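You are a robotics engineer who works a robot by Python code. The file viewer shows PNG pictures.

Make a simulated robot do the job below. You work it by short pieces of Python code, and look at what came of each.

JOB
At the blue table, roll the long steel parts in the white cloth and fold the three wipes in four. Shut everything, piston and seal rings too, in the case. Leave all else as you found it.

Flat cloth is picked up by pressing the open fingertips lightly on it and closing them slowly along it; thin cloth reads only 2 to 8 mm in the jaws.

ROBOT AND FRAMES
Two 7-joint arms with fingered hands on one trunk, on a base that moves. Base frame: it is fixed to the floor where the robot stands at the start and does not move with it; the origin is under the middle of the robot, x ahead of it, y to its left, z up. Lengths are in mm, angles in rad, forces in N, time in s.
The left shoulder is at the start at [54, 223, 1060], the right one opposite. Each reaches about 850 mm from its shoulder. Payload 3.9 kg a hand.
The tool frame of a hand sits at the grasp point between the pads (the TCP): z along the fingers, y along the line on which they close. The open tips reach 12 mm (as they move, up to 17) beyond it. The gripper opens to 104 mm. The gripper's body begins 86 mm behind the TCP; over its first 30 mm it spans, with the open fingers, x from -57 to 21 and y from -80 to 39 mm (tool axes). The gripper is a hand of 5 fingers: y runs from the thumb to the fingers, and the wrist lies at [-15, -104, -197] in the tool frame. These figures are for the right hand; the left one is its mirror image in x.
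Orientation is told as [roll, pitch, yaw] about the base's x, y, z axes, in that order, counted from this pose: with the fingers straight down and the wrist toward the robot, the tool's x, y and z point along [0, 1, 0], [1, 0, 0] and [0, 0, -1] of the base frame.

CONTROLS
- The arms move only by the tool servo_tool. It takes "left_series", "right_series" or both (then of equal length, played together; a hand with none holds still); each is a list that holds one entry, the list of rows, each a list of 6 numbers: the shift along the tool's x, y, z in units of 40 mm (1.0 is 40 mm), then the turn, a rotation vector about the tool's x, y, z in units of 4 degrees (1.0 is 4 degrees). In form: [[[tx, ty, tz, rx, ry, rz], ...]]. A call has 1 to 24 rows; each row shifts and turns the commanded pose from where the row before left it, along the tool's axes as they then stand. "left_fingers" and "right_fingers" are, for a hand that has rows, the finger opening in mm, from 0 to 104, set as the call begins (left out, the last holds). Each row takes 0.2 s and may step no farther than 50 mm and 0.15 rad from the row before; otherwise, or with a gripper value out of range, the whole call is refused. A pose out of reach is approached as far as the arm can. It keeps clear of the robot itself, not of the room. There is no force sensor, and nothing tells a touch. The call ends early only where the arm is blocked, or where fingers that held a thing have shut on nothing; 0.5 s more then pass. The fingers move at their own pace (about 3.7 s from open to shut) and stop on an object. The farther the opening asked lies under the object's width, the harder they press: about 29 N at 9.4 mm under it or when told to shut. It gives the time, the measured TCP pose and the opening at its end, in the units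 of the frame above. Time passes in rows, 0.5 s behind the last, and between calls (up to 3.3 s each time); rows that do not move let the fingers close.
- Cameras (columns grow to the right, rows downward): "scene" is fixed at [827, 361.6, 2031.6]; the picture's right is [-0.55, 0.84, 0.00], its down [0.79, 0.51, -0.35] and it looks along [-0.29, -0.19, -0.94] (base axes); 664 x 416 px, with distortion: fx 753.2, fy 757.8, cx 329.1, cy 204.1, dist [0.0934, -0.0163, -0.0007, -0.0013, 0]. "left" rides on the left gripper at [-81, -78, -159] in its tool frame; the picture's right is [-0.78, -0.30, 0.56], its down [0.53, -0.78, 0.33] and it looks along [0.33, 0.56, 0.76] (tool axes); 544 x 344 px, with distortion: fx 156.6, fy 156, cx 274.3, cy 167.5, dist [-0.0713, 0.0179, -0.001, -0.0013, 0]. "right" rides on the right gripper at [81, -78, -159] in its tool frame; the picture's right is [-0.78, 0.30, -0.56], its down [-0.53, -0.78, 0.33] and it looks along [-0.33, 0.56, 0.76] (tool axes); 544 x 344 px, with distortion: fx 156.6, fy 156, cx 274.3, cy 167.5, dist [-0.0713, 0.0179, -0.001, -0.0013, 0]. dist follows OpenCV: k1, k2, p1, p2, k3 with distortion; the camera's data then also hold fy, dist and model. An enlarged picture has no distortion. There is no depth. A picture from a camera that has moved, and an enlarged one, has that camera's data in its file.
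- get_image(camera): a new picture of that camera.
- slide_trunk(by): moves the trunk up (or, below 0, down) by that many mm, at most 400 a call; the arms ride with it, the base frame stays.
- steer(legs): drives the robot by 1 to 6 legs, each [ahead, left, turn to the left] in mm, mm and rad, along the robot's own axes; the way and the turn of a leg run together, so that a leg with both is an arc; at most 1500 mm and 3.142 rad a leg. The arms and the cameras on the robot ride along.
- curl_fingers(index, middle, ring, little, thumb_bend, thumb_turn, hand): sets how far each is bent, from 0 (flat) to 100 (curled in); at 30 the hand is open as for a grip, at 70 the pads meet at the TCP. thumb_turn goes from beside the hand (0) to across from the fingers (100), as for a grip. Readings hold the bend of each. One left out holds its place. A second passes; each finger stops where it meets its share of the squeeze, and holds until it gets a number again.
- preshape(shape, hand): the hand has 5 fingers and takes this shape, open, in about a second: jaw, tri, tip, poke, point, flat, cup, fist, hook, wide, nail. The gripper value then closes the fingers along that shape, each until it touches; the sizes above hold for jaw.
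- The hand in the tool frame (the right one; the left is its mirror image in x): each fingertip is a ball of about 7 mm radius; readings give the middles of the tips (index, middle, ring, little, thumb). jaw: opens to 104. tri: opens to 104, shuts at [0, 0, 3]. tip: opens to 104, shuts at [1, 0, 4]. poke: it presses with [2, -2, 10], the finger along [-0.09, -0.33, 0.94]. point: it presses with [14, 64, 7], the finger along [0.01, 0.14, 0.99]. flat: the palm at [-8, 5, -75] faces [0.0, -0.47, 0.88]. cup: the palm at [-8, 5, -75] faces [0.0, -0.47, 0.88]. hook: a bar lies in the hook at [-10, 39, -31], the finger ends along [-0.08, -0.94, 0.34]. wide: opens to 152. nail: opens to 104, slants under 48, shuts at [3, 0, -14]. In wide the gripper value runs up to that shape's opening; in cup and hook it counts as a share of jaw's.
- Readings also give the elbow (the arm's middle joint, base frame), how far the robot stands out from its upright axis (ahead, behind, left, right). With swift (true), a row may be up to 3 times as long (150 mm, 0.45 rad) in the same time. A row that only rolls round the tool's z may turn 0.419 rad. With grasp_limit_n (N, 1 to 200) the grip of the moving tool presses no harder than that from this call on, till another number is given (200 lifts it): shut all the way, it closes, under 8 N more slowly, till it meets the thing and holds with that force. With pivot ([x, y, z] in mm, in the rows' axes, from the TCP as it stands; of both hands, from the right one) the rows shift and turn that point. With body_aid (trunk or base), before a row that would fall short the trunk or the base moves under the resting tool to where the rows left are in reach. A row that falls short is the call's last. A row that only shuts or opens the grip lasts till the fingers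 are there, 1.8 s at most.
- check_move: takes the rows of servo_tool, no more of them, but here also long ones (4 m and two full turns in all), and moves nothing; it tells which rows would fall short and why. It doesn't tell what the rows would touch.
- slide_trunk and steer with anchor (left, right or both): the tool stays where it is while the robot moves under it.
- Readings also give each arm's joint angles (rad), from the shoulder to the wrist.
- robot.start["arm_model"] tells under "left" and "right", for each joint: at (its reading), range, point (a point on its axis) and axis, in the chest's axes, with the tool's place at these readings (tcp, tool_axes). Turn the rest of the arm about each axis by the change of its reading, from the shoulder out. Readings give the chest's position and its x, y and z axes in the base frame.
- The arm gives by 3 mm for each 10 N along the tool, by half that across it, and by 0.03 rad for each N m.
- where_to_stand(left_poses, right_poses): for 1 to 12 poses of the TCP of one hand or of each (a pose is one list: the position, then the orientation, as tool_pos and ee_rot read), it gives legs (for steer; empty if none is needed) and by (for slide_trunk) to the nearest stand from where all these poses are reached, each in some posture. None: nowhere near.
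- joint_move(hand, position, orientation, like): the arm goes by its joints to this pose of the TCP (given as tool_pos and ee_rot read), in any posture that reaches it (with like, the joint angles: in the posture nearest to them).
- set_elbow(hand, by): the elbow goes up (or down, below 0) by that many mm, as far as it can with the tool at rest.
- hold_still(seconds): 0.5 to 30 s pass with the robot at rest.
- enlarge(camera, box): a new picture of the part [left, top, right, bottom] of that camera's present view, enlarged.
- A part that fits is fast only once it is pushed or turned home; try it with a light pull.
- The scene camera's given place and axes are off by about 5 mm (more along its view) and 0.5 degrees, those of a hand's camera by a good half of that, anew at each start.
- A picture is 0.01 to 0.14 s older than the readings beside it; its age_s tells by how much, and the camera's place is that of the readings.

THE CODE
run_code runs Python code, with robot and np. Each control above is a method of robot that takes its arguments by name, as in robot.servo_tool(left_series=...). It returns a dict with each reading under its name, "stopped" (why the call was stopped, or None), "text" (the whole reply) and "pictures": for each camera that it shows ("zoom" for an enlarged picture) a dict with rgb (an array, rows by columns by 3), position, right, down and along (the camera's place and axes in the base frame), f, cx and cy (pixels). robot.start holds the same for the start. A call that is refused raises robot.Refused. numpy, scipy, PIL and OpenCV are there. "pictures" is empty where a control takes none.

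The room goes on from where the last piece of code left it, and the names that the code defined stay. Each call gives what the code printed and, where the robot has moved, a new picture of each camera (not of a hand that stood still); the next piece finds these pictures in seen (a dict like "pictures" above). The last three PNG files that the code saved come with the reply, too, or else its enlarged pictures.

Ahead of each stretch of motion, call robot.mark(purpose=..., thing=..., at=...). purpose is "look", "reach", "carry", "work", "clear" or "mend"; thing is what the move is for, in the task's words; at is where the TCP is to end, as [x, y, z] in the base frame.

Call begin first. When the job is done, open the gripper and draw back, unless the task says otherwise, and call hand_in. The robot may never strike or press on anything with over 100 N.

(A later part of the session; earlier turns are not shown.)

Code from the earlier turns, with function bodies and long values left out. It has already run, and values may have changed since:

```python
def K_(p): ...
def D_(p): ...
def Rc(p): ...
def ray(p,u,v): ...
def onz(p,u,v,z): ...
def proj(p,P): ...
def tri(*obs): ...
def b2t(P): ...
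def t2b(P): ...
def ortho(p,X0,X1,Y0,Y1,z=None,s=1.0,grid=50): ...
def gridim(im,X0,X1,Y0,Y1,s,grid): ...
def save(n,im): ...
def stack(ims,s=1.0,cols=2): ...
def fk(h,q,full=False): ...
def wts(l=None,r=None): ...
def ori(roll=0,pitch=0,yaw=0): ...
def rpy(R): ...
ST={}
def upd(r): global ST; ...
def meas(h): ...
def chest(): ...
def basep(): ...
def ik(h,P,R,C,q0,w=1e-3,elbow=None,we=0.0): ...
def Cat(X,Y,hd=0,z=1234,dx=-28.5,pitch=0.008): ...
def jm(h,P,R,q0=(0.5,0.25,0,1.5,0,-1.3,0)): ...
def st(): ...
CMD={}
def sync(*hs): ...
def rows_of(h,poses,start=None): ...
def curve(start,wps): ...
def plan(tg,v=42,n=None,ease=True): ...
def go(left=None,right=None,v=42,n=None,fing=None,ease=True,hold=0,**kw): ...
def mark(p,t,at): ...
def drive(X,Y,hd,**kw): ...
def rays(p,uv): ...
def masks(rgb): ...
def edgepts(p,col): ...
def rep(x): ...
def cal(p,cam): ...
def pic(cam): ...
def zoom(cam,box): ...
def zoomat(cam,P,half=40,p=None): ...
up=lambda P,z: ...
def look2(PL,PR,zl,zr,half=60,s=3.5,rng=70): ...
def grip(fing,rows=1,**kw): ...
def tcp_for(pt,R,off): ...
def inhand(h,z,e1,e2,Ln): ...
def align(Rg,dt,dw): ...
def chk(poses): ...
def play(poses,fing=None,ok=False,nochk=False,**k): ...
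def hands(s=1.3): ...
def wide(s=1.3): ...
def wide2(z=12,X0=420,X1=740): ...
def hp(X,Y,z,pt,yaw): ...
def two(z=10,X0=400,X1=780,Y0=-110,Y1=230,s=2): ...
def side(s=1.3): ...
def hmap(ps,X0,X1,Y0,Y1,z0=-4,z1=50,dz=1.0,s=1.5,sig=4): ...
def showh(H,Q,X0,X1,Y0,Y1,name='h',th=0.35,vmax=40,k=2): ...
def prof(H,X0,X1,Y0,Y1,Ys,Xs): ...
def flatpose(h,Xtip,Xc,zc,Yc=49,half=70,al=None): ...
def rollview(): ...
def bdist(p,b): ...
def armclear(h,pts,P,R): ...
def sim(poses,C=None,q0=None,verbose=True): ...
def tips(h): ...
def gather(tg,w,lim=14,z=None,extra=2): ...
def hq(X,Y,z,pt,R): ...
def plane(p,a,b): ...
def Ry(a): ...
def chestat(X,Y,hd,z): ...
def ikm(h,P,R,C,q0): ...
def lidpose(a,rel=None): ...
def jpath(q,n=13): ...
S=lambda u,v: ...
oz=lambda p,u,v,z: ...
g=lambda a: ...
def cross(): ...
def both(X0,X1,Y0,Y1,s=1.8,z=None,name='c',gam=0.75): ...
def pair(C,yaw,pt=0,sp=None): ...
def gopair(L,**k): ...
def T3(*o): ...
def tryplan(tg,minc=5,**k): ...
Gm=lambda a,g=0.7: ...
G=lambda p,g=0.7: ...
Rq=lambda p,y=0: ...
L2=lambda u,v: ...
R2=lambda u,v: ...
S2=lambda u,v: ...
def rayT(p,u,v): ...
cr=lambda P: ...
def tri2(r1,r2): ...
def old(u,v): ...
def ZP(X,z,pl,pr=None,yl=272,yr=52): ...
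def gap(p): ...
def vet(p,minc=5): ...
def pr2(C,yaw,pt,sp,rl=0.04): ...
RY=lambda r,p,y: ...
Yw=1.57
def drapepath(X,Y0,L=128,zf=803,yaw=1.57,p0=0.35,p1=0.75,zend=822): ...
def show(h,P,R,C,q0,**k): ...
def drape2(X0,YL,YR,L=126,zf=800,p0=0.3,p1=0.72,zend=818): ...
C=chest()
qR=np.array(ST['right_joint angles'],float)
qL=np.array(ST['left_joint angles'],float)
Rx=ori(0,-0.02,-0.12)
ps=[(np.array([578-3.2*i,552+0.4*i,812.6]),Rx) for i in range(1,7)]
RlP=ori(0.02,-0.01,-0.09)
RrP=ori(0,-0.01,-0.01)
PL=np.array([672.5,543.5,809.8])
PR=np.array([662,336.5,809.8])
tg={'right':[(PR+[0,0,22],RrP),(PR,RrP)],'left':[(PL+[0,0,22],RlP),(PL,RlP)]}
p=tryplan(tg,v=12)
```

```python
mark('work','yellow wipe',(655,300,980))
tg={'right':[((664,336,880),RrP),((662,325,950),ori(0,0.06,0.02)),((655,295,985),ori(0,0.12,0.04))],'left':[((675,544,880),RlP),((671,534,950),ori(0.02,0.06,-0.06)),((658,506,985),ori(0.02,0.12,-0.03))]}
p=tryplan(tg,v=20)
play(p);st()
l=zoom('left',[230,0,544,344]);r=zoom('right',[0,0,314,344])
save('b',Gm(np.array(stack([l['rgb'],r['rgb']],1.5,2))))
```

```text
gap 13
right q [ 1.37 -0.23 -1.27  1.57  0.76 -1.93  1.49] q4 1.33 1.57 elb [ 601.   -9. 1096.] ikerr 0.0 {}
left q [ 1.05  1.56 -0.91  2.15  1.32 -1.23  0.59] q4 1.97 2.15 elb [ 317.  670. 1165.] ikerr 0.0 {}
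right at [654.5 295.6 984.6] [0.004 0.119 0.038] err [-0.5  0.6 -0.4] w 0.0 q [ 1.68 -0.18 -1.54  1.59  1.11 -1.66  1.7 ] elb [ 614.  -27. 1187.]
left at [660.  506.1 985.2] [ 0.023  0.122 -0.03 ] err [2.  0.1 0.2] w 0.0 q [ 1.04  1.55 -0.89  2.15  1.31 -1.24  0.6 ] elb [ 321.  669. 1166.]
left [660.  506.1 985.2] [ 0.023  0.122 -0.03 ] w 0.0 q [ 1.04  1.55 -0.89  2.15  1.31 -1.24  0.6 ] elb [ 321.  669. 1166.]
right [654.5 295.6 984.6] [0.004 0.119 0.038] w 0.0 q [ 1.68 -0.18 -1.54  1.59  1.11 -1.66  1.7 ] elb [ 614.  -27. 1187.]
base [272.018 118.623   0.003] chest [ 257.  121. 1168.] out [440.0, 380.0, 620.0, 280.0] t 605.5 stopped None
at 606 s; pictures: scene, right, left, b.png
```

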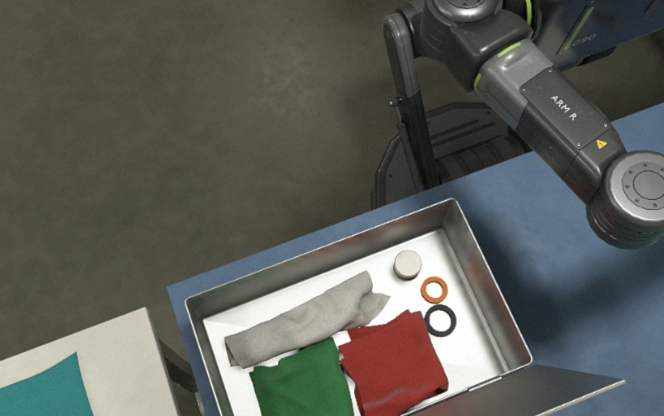

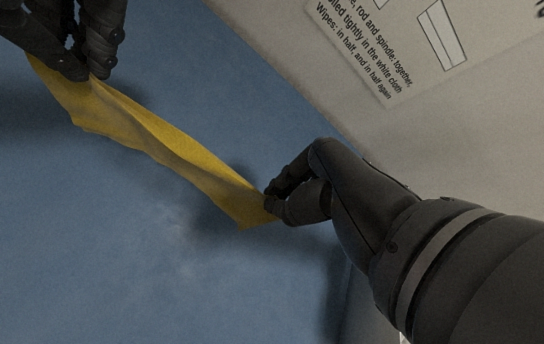

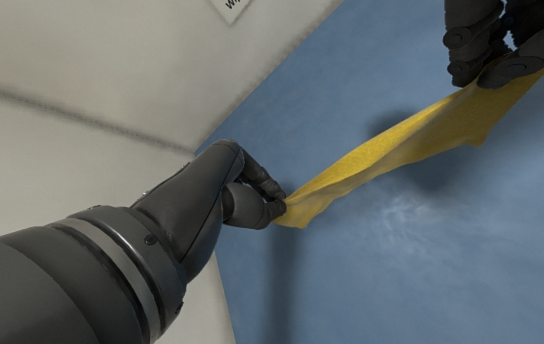

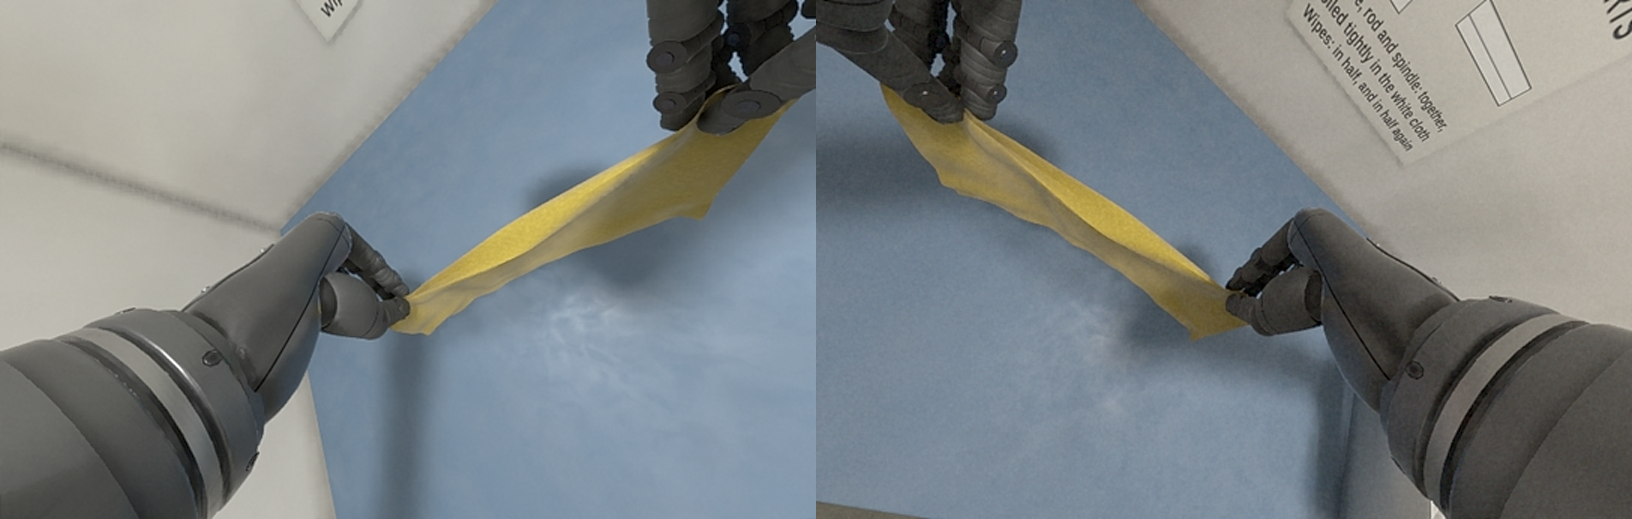

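```python
oL,oR=drape2(624,346,134.5,L=128)
oL=[((640,400,978),ori(0.02,0.2,-0.025)),((627,350,955),ori(0.02,0.27,-0.02))]+oL;oR=[((638,189,978),ori(0,0.2,0.04)),((627,138.5,955),ori(0,0.27,0.035))]+oR
oL[2]=(oL[2][0]+[3,0,6],oL[2][1]);oR[2]=(oR[2][0]+[3,0,6],oR[2][1])
mark('work','yellow wipe',oR[-1][0])
p=tryplan({'left':oL,'right':oR},v=21)
play(p);st()
both(580,820,70,430,s=1.7);cross()
```

```text
gap 8
left q [ 1.14  0.61 -1.16  1.31  1.2  -1.65  0.58] q4 1.31 2.34 elb [ 546.  515. 1045.] ikerr 0.0 {'table': 69}
right q [ 1.36  0.08 -1.55  1.02  1.41 -1.48  0.91] q4 1.02 2.05 elb [ 614. -111. 1084.] ikerr 0.0 {'table': 69, 'caseL': 68, 'lid0': 67, 'lid1': 52, 'lid2': 59, 'lid3': 66}
left at [752.9 345.6 822. ] [ 0.019  0.721 -0.023] err [ 1.  -0.4  0.2] w 0.0 q [ 1.15  0.62 -1.19  1.32  1.21 -1.64  0.59] elb [ 547.  517. 1049.]
right at [752.2 134.2 821.6] [-0.005  0.721  0.025] err [ 0.3 -0.3 -0.2] w 0.0 q [ 1.37  0.09 -1.57  1.03  1.43 -1.47  0.93] elb [ 615. -114. 1088.]
left [752.9 345.6 822. ] [ 0.019  0.721 -0.023] w 0.0 q [ 1.15  0.62 -1.19  1.32  1.21 -1.64  0.59] elb [ 547.  517. 1049.]
right [752.2 134.2 821.6] [-0.005  0.721  0.025] w 0.0 q [ 1.37  0.09 -1.57  1.03  1.43 -1.47  0.93] elb [ 615. -114. 1088.]
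base [272.018 118.623   0.003] chest [ 259.  120. 1168.] out [590.0, 380.0, 480.0, 300.0] t 611.2 stopped None
at 611 s; pictures: scene, right, left, c.png, b.png
```

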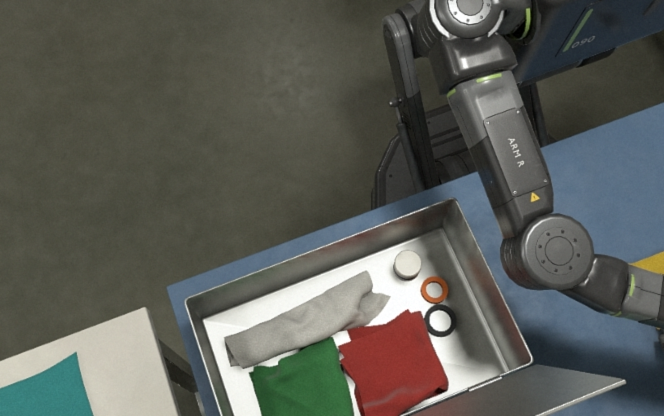

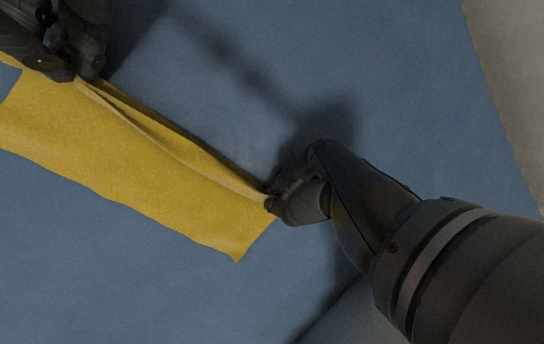

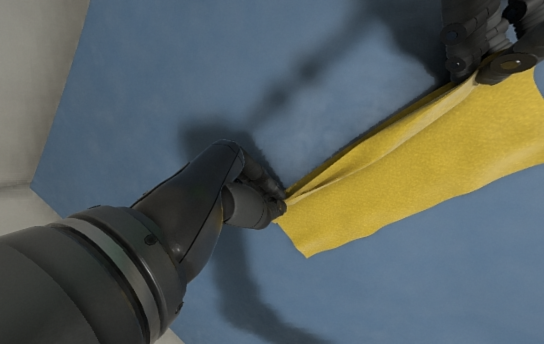

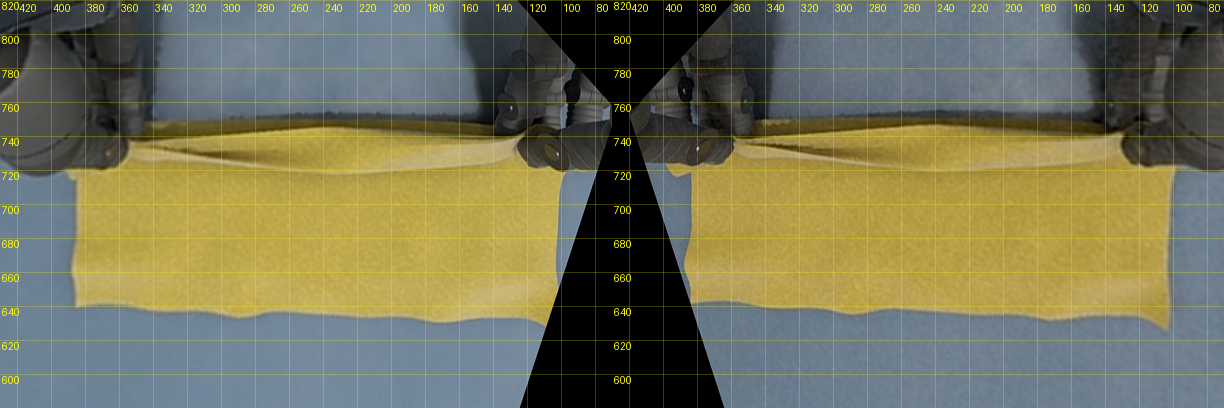

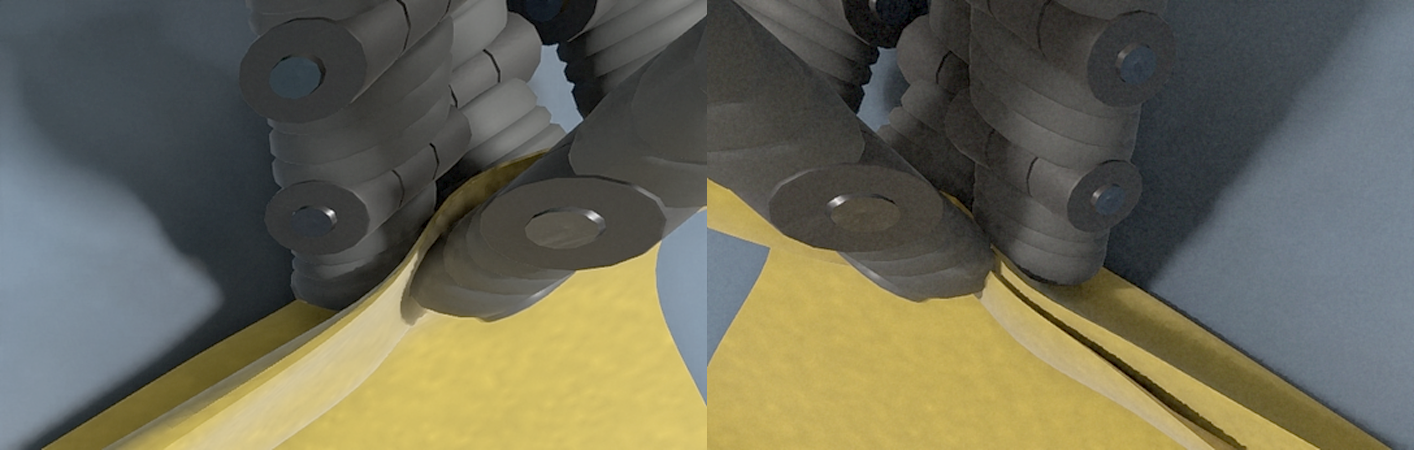

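```python
PLc,RLc=CMD['left'];PRc,RRc=CMD['right'];PLc=np.array(PLc);PRc=np.array(PRc)
d=[np.array([5,0,0.]),np.array([10,0,0.]),np.array([13,0,0.])]
play({'left':[(PLc+x,RLc) for x in d],'right':[(PRc+x,RRc) for x in d]})
mark('clear','yellow wipe',(780,136,886))
PLc=PLc+d[-1];PRc=PRc+d[-1]
d=[np.array([0.5,0,1.5]),np.array([1,0,3]),np.array([1.5,0,4.5]),np.array([3,0,5.5]),np.array([6,0,7])]
play({'left':[(PLc+x,RLc) for x in d],'right':[(PRc+x,RRc) for x in d]},fing={'left':24,'right':24},ok=True)
tg={'left':[(PLc+[18,1,16],ori(0.02,0.58,-0.02)),(PLc+[14,10,64],ori(0.02,0.35,-0.05))],'right':[(PRc+[18,0,16],ori(0,0.58,0.03)),(PRc+[12,2,64],ori(0,0.35,0.12))]}
p=tryplan(tg,v=20)
play(p,ok=True);st()
zl,zr=both(600,820,70,430,s=1.7)
a=zoomat('left',(755,120,808),35);b=zoomat('right',(755,365,808),35)
save('b',Gm(np.array(stack([a['rgb'],b['rgb']],1.3,2))))
```

```text
left at [765.6 345.1 822. ] [ 0.019  0.721 -0.023] err [ 0.7 -0.9  0.2] w 0.0 q [ 1.17  0.58 -1.19  1.25  1.21 -1.64  0.56] elb [ 554.  507. 1050.]
right at [764.  134.1 821.9] [-0.005  0.721  0.024] err [-0.9 -0.4  0.1] w 0.0 q [ 1.38  0.06 -1.57  0.96  1.43 -1.48  0.88] elb [ 615. -104. 1088.]
left at [771.7 345.6 829.4] [ 0.019  0.723 -0.024] err [ 0.7 -0.4  0.6] w 23.5 q [ 1.18  0.57 -1.18  1.22  1.21 -1.65  0.54] elb [ 558.  504. 1054.]
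right at [770.8 133.9 828.7] [0.003 0.719 0.031] err [-0.1 -0.6 -0.1] w 24.3 q [ 1.39  0.05 -1.55  0.93  1.44 -1.48  0.86] elb [ 616. -102. 1092.]
gap 9
left q [ 1.17  0.8  -1.12  1.65  1.07 -1.5   0.7 ] q4 1.24 1.65 elb [ 519.  562. 1070.] ikerr 0.0 {}
right q [ 1.5   0.22 -1.59  1.41  1.2  -1.38  1.11] q4 0.94 1.41 elb [ 620. -156. 1127.] ikerr 0.0 {'lid1': 50, 'lid2': 57, 'lid3': 69}
left at [779.9 355.6 885.9] [ 0.018  0.353 -0.055] err [ 1.  -0.4  0.1] w 23.0 q [ 1.19  0.79 -1.13  1.65  1.08 -1.5   0.7 ] elb [ 520.  563. 1073.]
right at [776.1 135.8 885.8] [0.002 0.349 0.12 ] err [-0.9 -0.7 -0. ] w 24.3 q [ 1.51  0.23 -1.61  1.43  1.21 -1.36  1.12] elb [ 619. -159. 1132.]
left [779.9 355.6 885.9] [ 0.018  0.353 -0.055] w 23.0 q [ 1.19  0.79 -1.13  1.65  1.08 -1.5   0.7 ] elb [ 520.  563. 1073.]
right [776.1 135.8 885.8] [0.002 0.349 0.12 ] w 24.3 q [ 1.51  0.23 -1.61  1.43  1.21 -1.36  1.12] elb [ 619. -159. 1132.]
base [272.018 118.623   0.003] chest [ 258.  120. 1167.] out [580.0, 380.0, 520.0, 340.0] t 616.3 stopped None
at 616 s; pictures: scene, right, left, c.png, b.png
```

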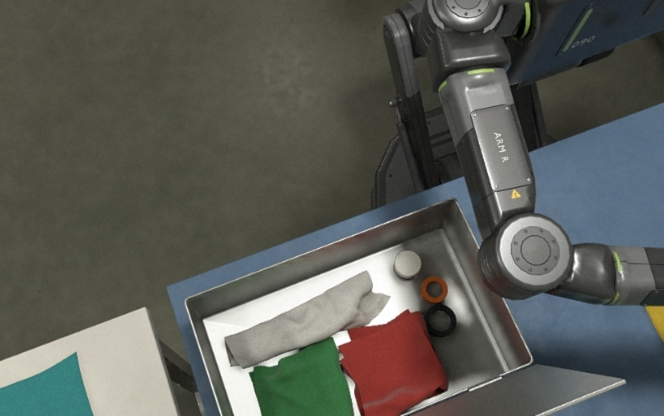

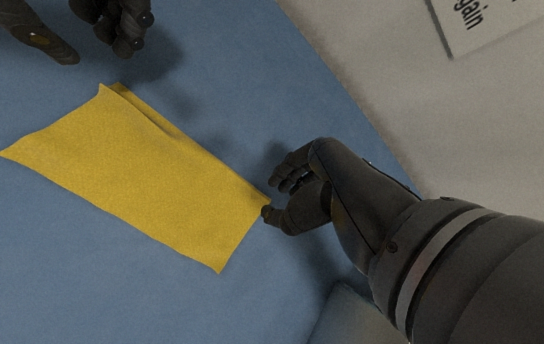

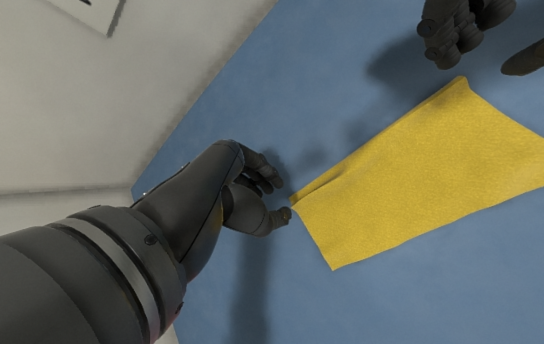

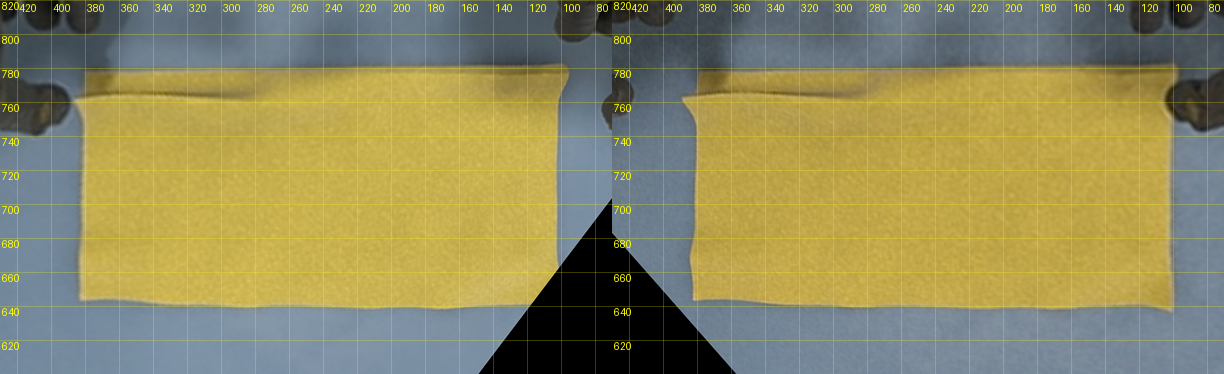

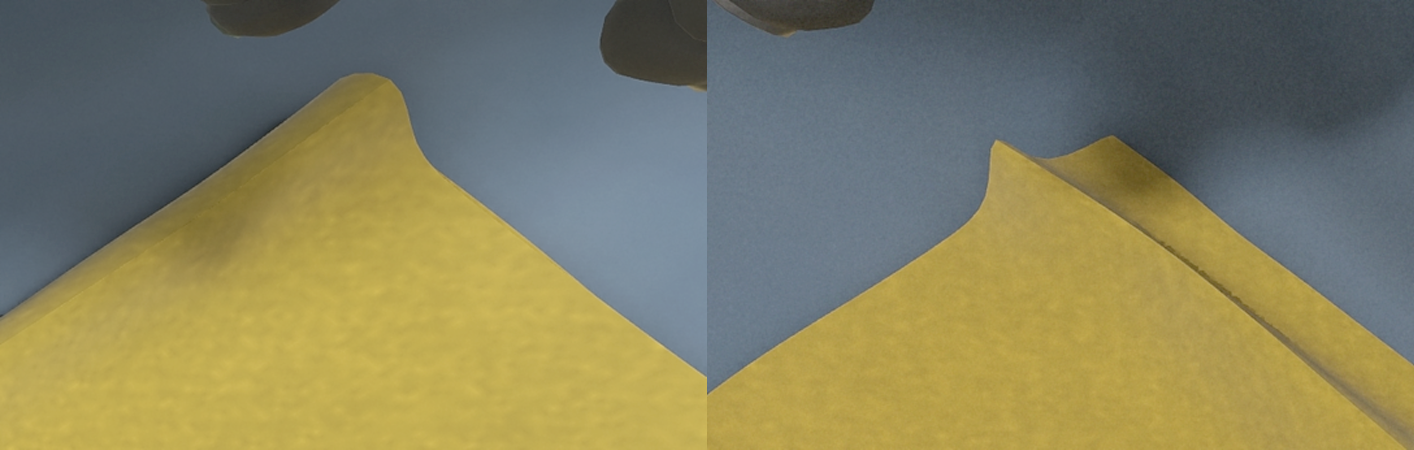

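```python
R2f=ori(0,-0.005,1.57);P2=np.array([709,242.5,811.])
mark('reach','yellow wipe',P2)
tg={'left':[((755,430,910),ori(0,0.15,-0.1)),((700,500,935),ori(0,0.05,-0.1)),((650,530,950),ori(0,0,-0.1))],
    'right':[((760,162,890),ori(0,0.2,0.55)),((730,210,875),ori(0,0.05,1.12)),((709,242.5,845),R2f)]}
p=tryplan(tg,v=32)
play(p,fing={'right':49},ok=True)
play(tryplan({'right':[(P2,R2f)]},v=14))
grip({'right':0},rows=2,grasp_limit_n=14,ok=True);st()
zr=zoom('right',[0,0,400,344]);zl=zoom('left',[300,0,544,200])
save('c',np.hstack([ortho(G(zl),600,820,70,430,s=1.7,grid=20),ortho(G(zr),600,820,70,430,s=1.7,grid=20)]))
a=zoomat('left',P2,45);b=zoomat('right',P2,80)
save('b',Gm(np.array(stack([a['rgb'],b['rgb']],1.3,2))))
```

```text
gap 35
left q [ 0.99  1.75 -1.08  2.17  1.3  -0.81  0.48] q4 1.69 2.17 elb [ 270.  666. 1197.] ikerr 0.0 {}
right q [ 1.33  0.18 -1.56  1.41  1.55 -0.88 -0.42] q4 1.41 1.6 elb [ 611. -142. 1073.] ikerr 0.0 {'caseL': 54, 'lid0': 60, 'lid1': 53, 'lid2': 57, 'lid3': 69}
left at [651.1 530.4 951.2] [ 0.     0.005 -0.102] err [1.1 0.4 1.2] w 23.0 q [ 0.94  1.74 -1.02  2.17  1.3  -0.82  0.49] elb [ 272.  668. 1198.]
right at [708.6 241.6 844.5] [-0.002 -0.003  1.568] err [-0.4 -0.9 -0.5] w 47.8 q [ 1.35  0.18 -1.59  1.42  1.57 -0.85 -0.42] elb [ 610. -145. 1080.]
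gap 238
right q [ 1.29  0.16 -1.61  1.36  1.56 -0.81 -0.48] q4 1.36 1.4 elb [ 605. -137. 1061.] ikerr 0.0 {'table': 68, 'caseL': 42, 'lid0': 60, 'lid1': 56, 'lid2': 68}
right at [708.8 242.3 812.9] [-0.004 -0.007  1.568] err [-0.2 -0.2  1.9] w 48.1 q [ 1.29  0.17 -1.61  1.37  1.54 -0.81 -0.46] elb [ 605. -140. 1061.]
right at [708.4 242.6 813.7] [-0.004 -0.005  1.568] err [-0.6  0.1  2.7] w 0.0 q [ 1.29  0.17 -1.61  1.37  1.54 -0.82 -0.46] elb [ 605. -140. 1061.]
left [650.8 530.3 951.6] [ 0.     0.004 -0.102] w 23.0 q [ 0.94  1.74 -1.02  2.17  1.3  -0.82  0.49] elb [ 272.  668. 1198.]
right [708.4 242.6 813.7] [-0.004 -0.005  1.568] w 0.0 q [ 1.29  0.17 -1.61  1.37  1.54 -0.82 -0.46] elb [ 605. -140. 1061.]
base [272.018 118.623   0.003] chest [ 256.  121. 1168.] out [500.0, 380.0, 620.0, 320.0] t 623.9 stopped None
at 624 s; pictures: scene, right, left, c.png, b.png
```

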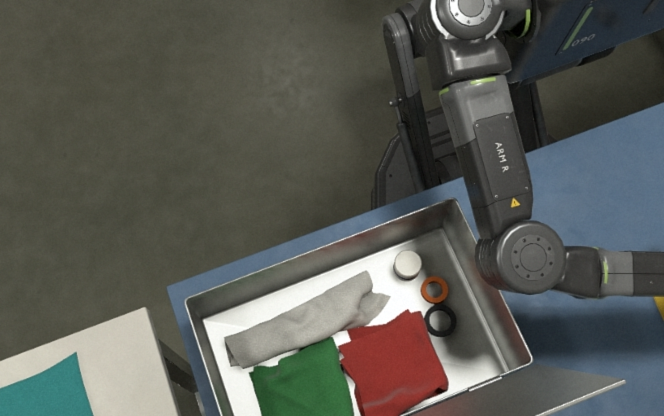

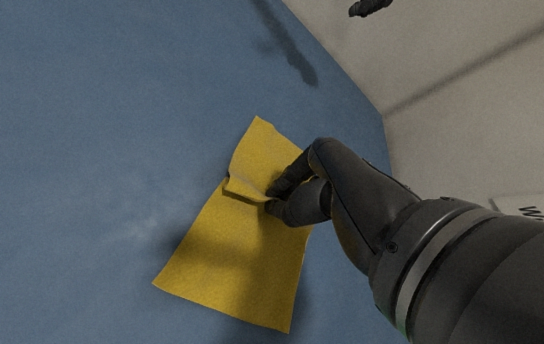

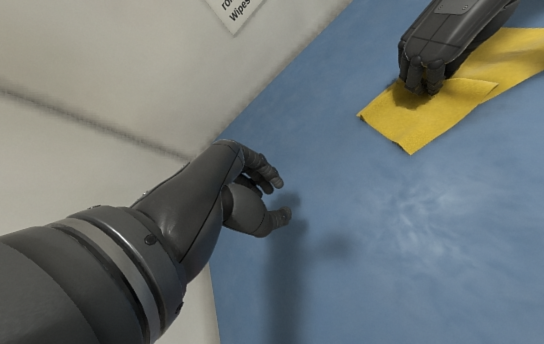

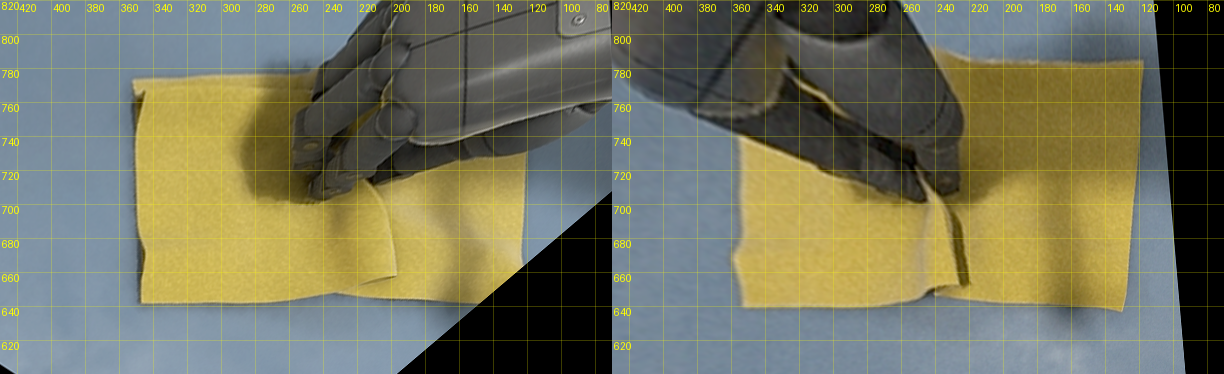

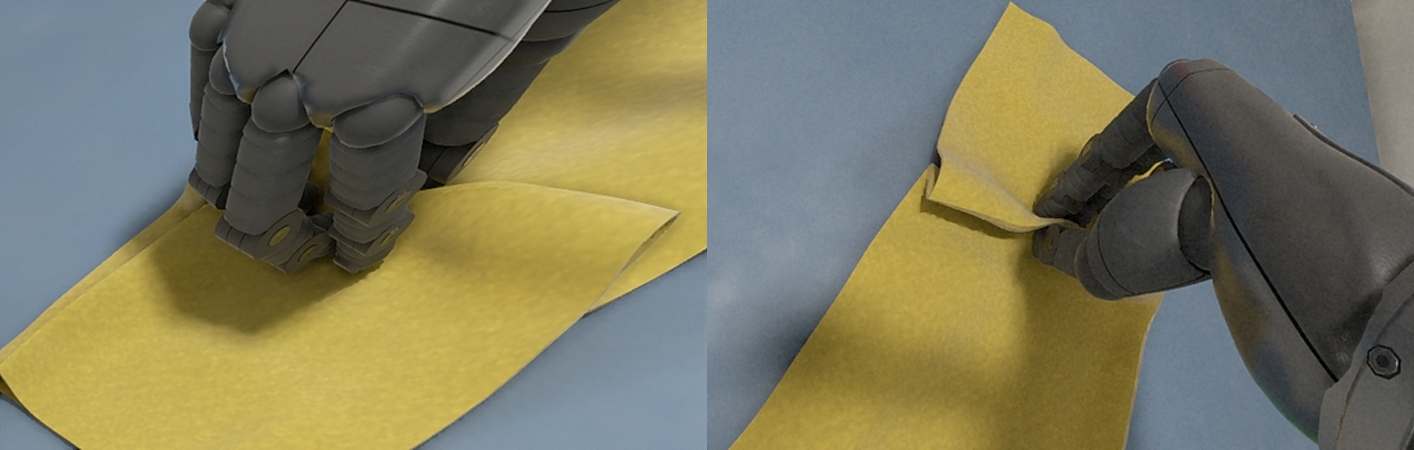

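```python
mark('work','yellow wipe',(700,232,985))
play(tryplan({'right':[((709,242.5,880),R2f),((707,240,940),R2f),((700,232,985),ori(0,0.02,1.57))]},v=18));st()
b=zoom('right',[165,145,325,275]);a=zoomat('left',meas('right')[0]-[0,0,80],90)
save('b',Gm(np.array(stack([a['rgb'],b['rgb']],1.3,2))))
```

```text
gap 211
right q [ 1.58  0.22 -1.46  1.53  1.7  -1.06 -0.29] q4 1.37 1.53 elb [ 620. -155. 1156.] ikerr 0.0 {'caseL': 46, 'lid0': 61, 'lid1': 54, 'lid2': 58, 'lid3': 69}
right at [699.7 231.8 984.9] [-0.005  0.019  1.565] err [-0.3 -0.2 -0.1] w 0.0 q [ 1.58  0.23 -1.46  1.56  1.69 -1.06 -0.27] elb [ 620. -159. 1156.]
left [651.5 530.4 951.3] [ 0.     0.005 -0.102] w 23.0 q [ 0.94  1.74 -1.02  2.17  1.3  -0.83  0.49] elb [ 272.  668. 1197.]
right [699.7 231.8 984.9] [-0.005  0.019  1.565] w 0.0 q [ 1.58  0.23 -1.46  1.56  1.69 -1.06 -0.27] elb [ 620. -159. 1156.]
base [272.018 118.623   0.003] chest [ 257.  121. 1167.] out [490.0, 380.0, 620.0, 340.0] t 626.6 stopped None
at 627 s; pictures: scene, right, b.png
```

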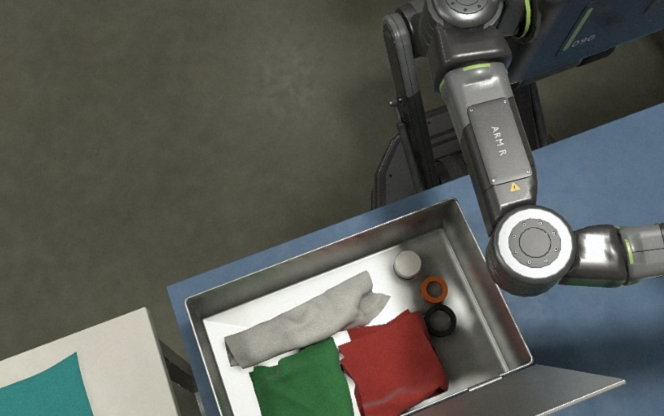

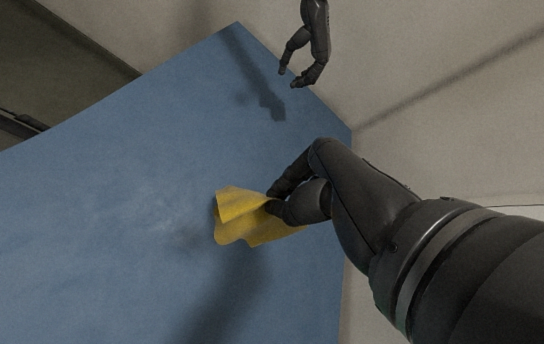

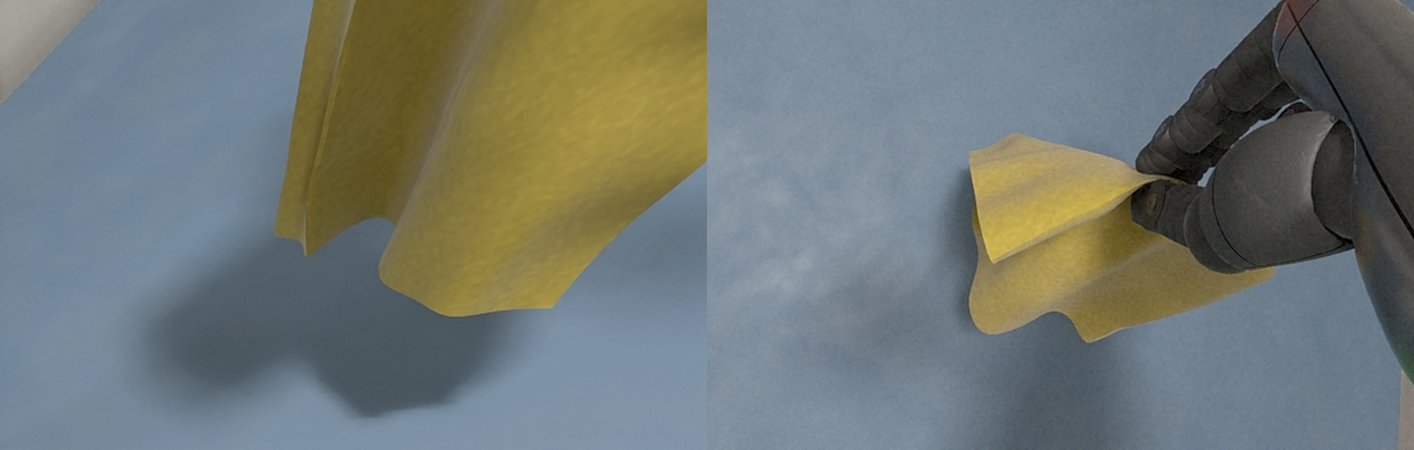

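```python
zl=zoom('left',[330,0,544,150]);zr=zoom('right',[165,145,325,275])
save('c',np.hstack([ortho(G(zl),600,820,130,350,z=798,s=2.2,grid=20),ortho(G(zl),600,820,130,350,z=850,s=2.2,grid=20),ortho(G(zr),600,820,130,350,z=850,s=2.2,grid=20)]))
save('b',Gm(np.array(stack([zl['rgb'],zoom('right',[200,170,290,260])['rgb']],1.4,2))))
```

```text
at 628 s; pictures: c.png, b.png
```

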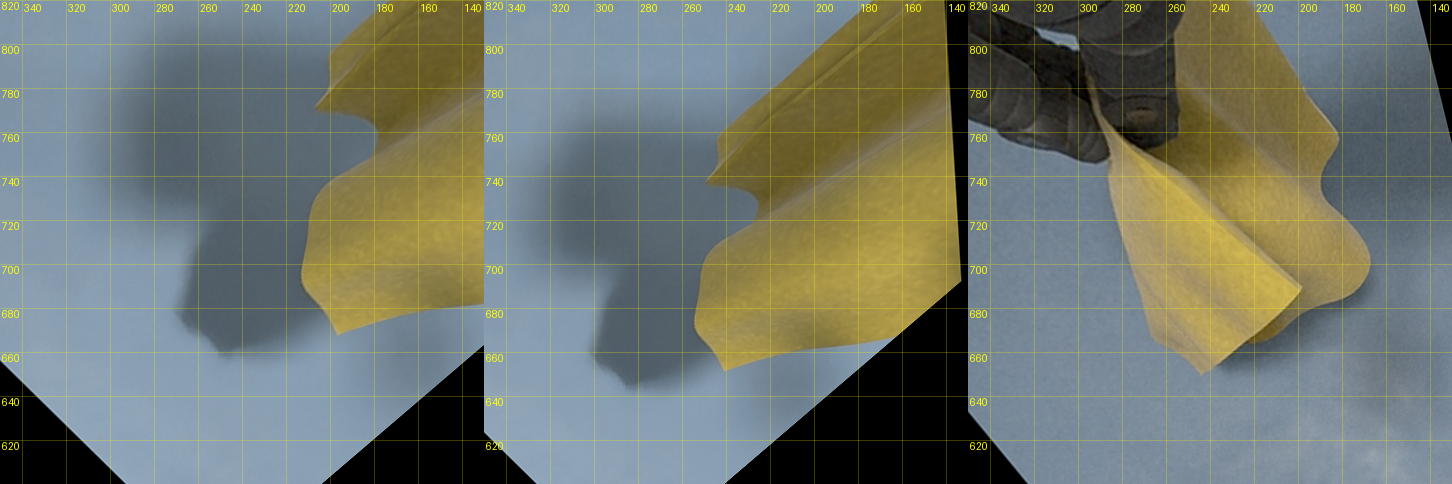

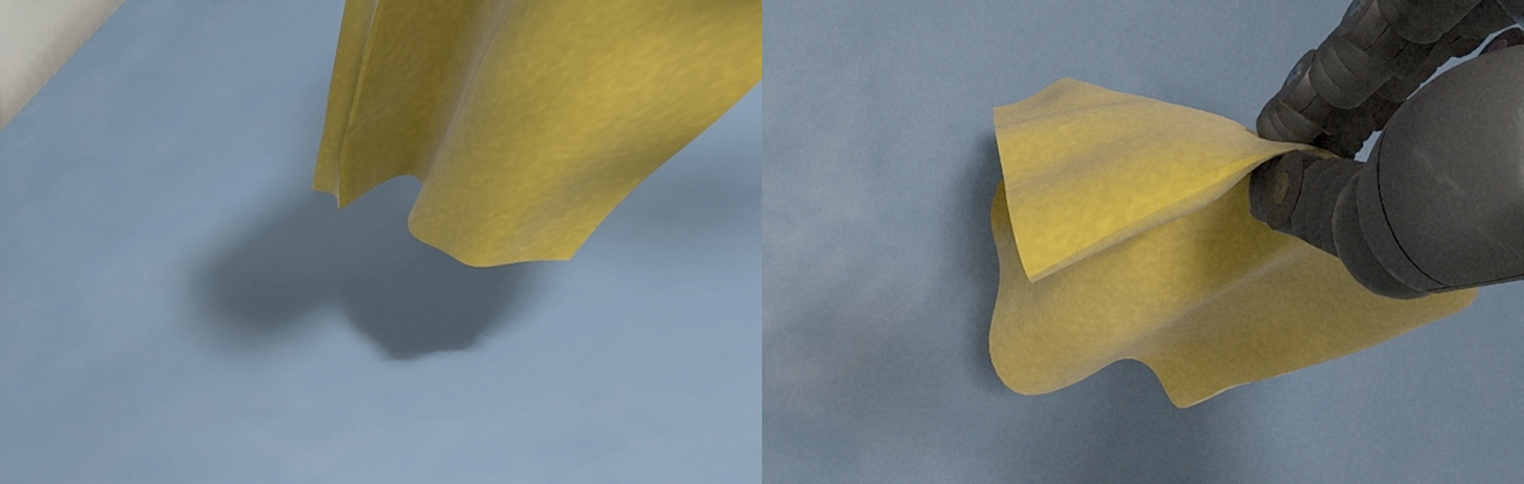

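```python
way=[((670,150,1075),ori(0,0.05,1.57)),((640,-40,1112),ori(0,0.1,Yw)),((636,-220,1104),ori(0,0.2,Yw)),((642,-345,1040),ori(0,0.28,Yw)),((645,-402,985),ori(0,0.33,Yw))]
mark('carry','yellow wipe',(643,-278,842))
p=tryplan({'right':way},v=40)
play(p);st()
b=zoom('right',[150,120,350,290]);save('b',Gm(b['rgb']))
```

```text
gap 214
right q [ 1.52  1.44 -1.34  1.47  1.86 -1.69 -1.5 ] q4 1.47 1.94 elb [ 360. -426. 1165.] ikerr 0.0 {'lid0': 64, 'lid1': 40, 'lid2': 50, 'lid3': 51}
right at [ 642.8 -402.   983.7] [-0.005  0.33   1.565] err [-2.2 -0.  -1.3] w 0.0 q [ 1.44  1.44 -1.25  1.48  1.85 -1.69 -1.49] elb [ 357. -427. 1162.]
left [650.6 529.  951.7] [ 0.002  0.004 -0.102] w 23.0 q [ 0.97  1.74 -1.05  2.16  1.3  -0.83  0.48] elb [ 272.  668. 1196.]
right [ 642.8 -402.   983.7] [-0.005  0.33   1.565] w 0.0 q [ 1.44  1.44 -1.25  1.48  1.85 -1.69 -1.49] elb [ 357. -427. 1162.]
base [272.018 118.623   0.003] chest [ 255.  118. 1167.] out [440.0, 380.0, 620.0, 610.0] t 632.8 stopped None
at 633 s; pictures: scene, right, b.png
```

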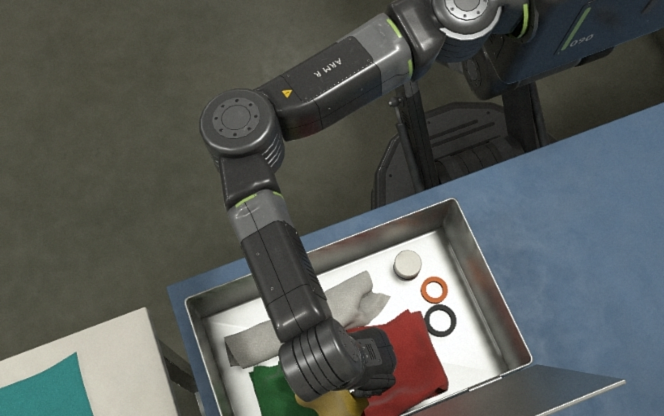

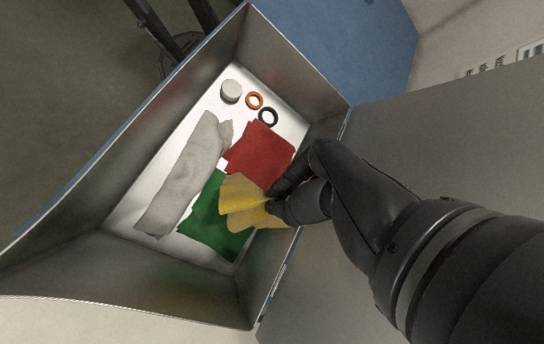

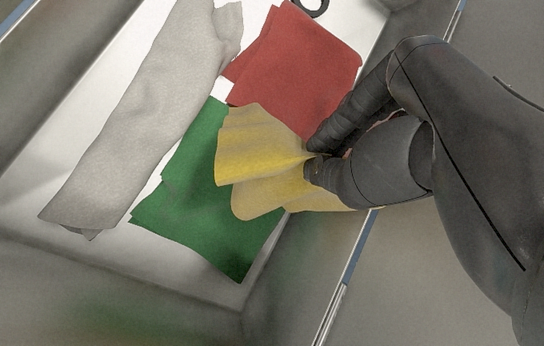

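```python
dp=drapepath(643,-410,L=134,zf=816,p0=0.36,p1=0.7,zend=838)
p=tryplan({'right':dp},v=17)
play(p);st()
b=zoom('right',[130,110,370,330]);save('b',Gm(b['rgb']))
save('c',ortho(G(b),540,760,-480,-200,z=818,s=2.5,grid=20))
save('a',Gm(zoomat('scene',(640,-340,820),70)['rgb']))
```

```text
gap 624
right q [ 1.24  1.22 -1.46  1.91  1.32 -1.43 -0.86] q4 1.47 1.92 elb [ 420. -407. 1118.] ikerr 0.0 {'caseL': 40, 'caseF': 22, 'lid0': 28, 'lid1': 29, 'lid2': 41, 'lid3': 52}
right at [ 641.9 -275.5  841.1] [-0.     0.7    1.565] err [-1.2  0.6 -0.8] w 0.0 q [ 1.31  1.22 -1.55  1.91  1.34 -1.39 -0.85] elb [ 421. -406. 1128.]
left [650.6 529.5 951.5] [ 0.002  0.004 -0.102] w 23.0 q [ 0.97  1.74 -1.05  2.16  1.3  -0.83  0.48] elb [ 271.  667. 1196.]
right [ 641.9 -275.5  841.1] [-0.     0.7    1.565] w 0.0 q [ 1.31  1.22 -1.55  1.91  1.34 -1.39 -0.85] elb [ 421. -406. 1128.]
base [272.018 118.623   0.003] chest [ 256.  119. 1167.] out [440.0, 380.0, 620.0, 590.0] t 638.2 stopped None
at 638 s; pictures: scene, right, b.png, c.png, a.png
```

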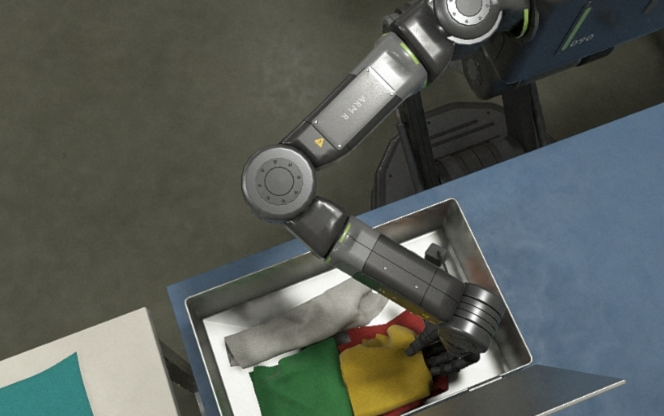

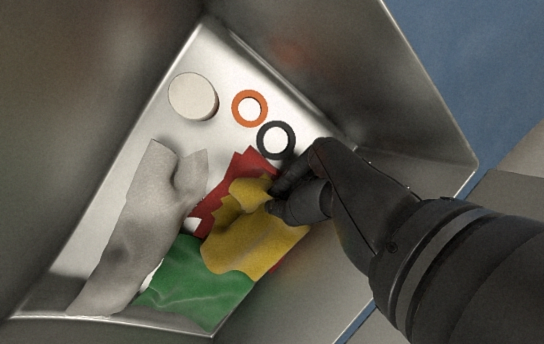

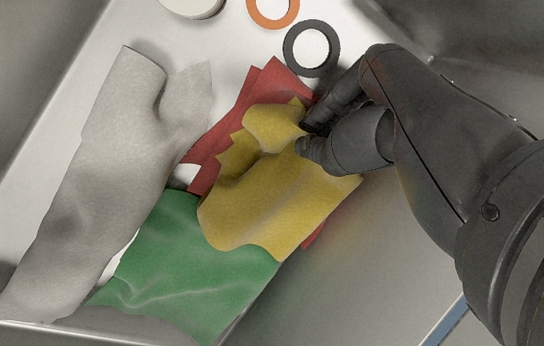

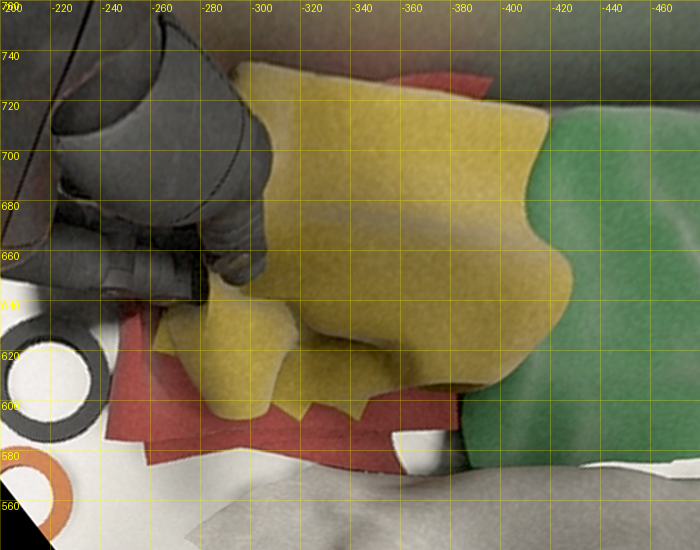

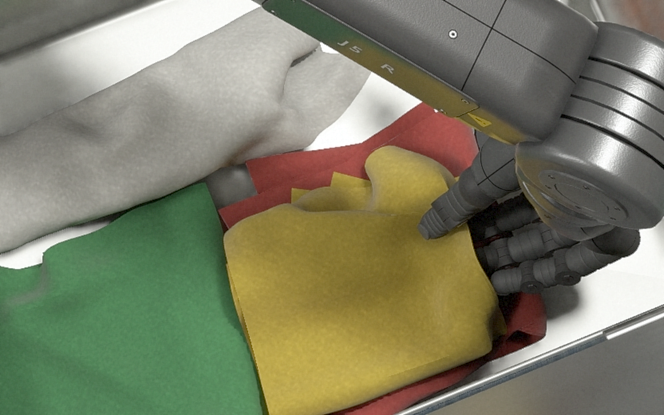

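```python
a=zoom('right',[195,165,295,275]);b=zoomat('scene',(620,-330,825),42)
save('b',Gm(np.array(stack([a['rgb'],b['rgb']],1.4,2))))
```

```text
at 638 s; pictures: b.png
```

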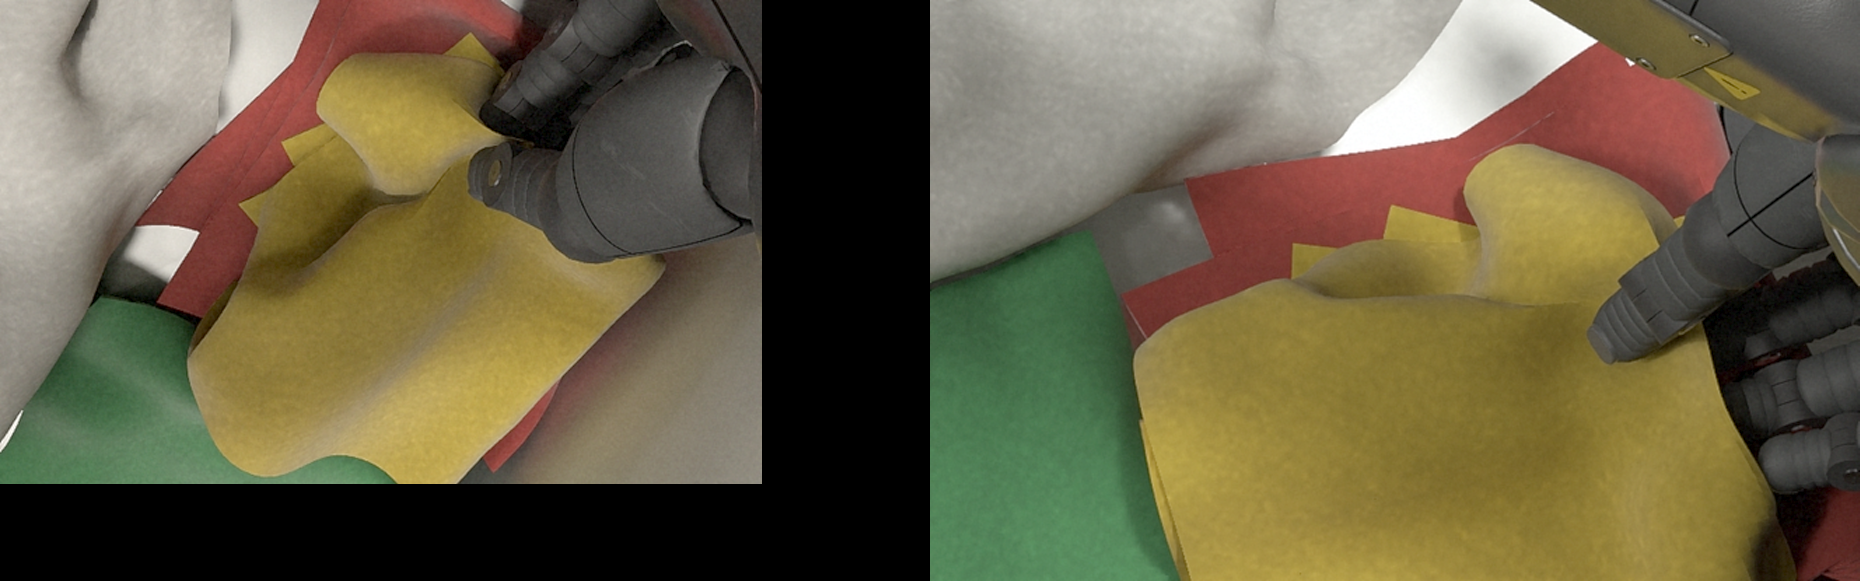

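```python
mark('mend','yellow wipe',(646,-500,985))
way=[((643,-300,900),ori(0,0.55,Yw)),((644,-360,965),ori(0,0.42,Yw)),((645,-440,995),ori(0,0.38,Yw)),((646,-500,985),ori(0,0.42,Yw))]
p=tryplan({'right':way},v=24)
play(p);st()
a=zoom('right',[190,150,320,270]);b=zoomat('scene',(620,-380,825),75)
save('b',Gm(np.array(stack([a['rgb'],b['rgb']],1.3,2))))
```

```text
gap 635
right q [ 1.55  1.39 -1.34  1.16  1.71 -1.77 -1.77] q4 1.16 1.91 elb [ 375. -425. 1165.] ikerr 0.0 {'caseL': 48, 'caseF': 23, 'lid0': 28, 'lid1': 29, 'lid2': 41, 'lid3': 50}
right at [ 644.1 -500.5  983.9] [-0.003  0.415  1.567] err [-1.9 -0.5 -1.1] w 0.0 q [ 1.55  1.4  -1.35  1.16  1.72 -1.76 -1.78] elb [ 373. -423. 1167.]
left [650.6 528.8 952.1] [ 0.002  0.004 -0.102] w 23.0 q [ 0.97  1.73 -1.05  2.16  1.3  -0.83  0.48] elb [ 272.  668. 1197.]
right [ 644.1 -500.5  983.9] [-0.003  0.415  1.567] w 0.0 q [ 1.55  1.4  -1.35  1.16  1.72 -1.76 -1.78] elb [ 373. -423. 1167.]
base [272.018 118.623   0.003] chest [ 255.  118. 1168.] out [440.0, 380.0, 620.0, 690.0] t 641.5 stopped None
at 642 s; pictures: scene, right, b.png
```

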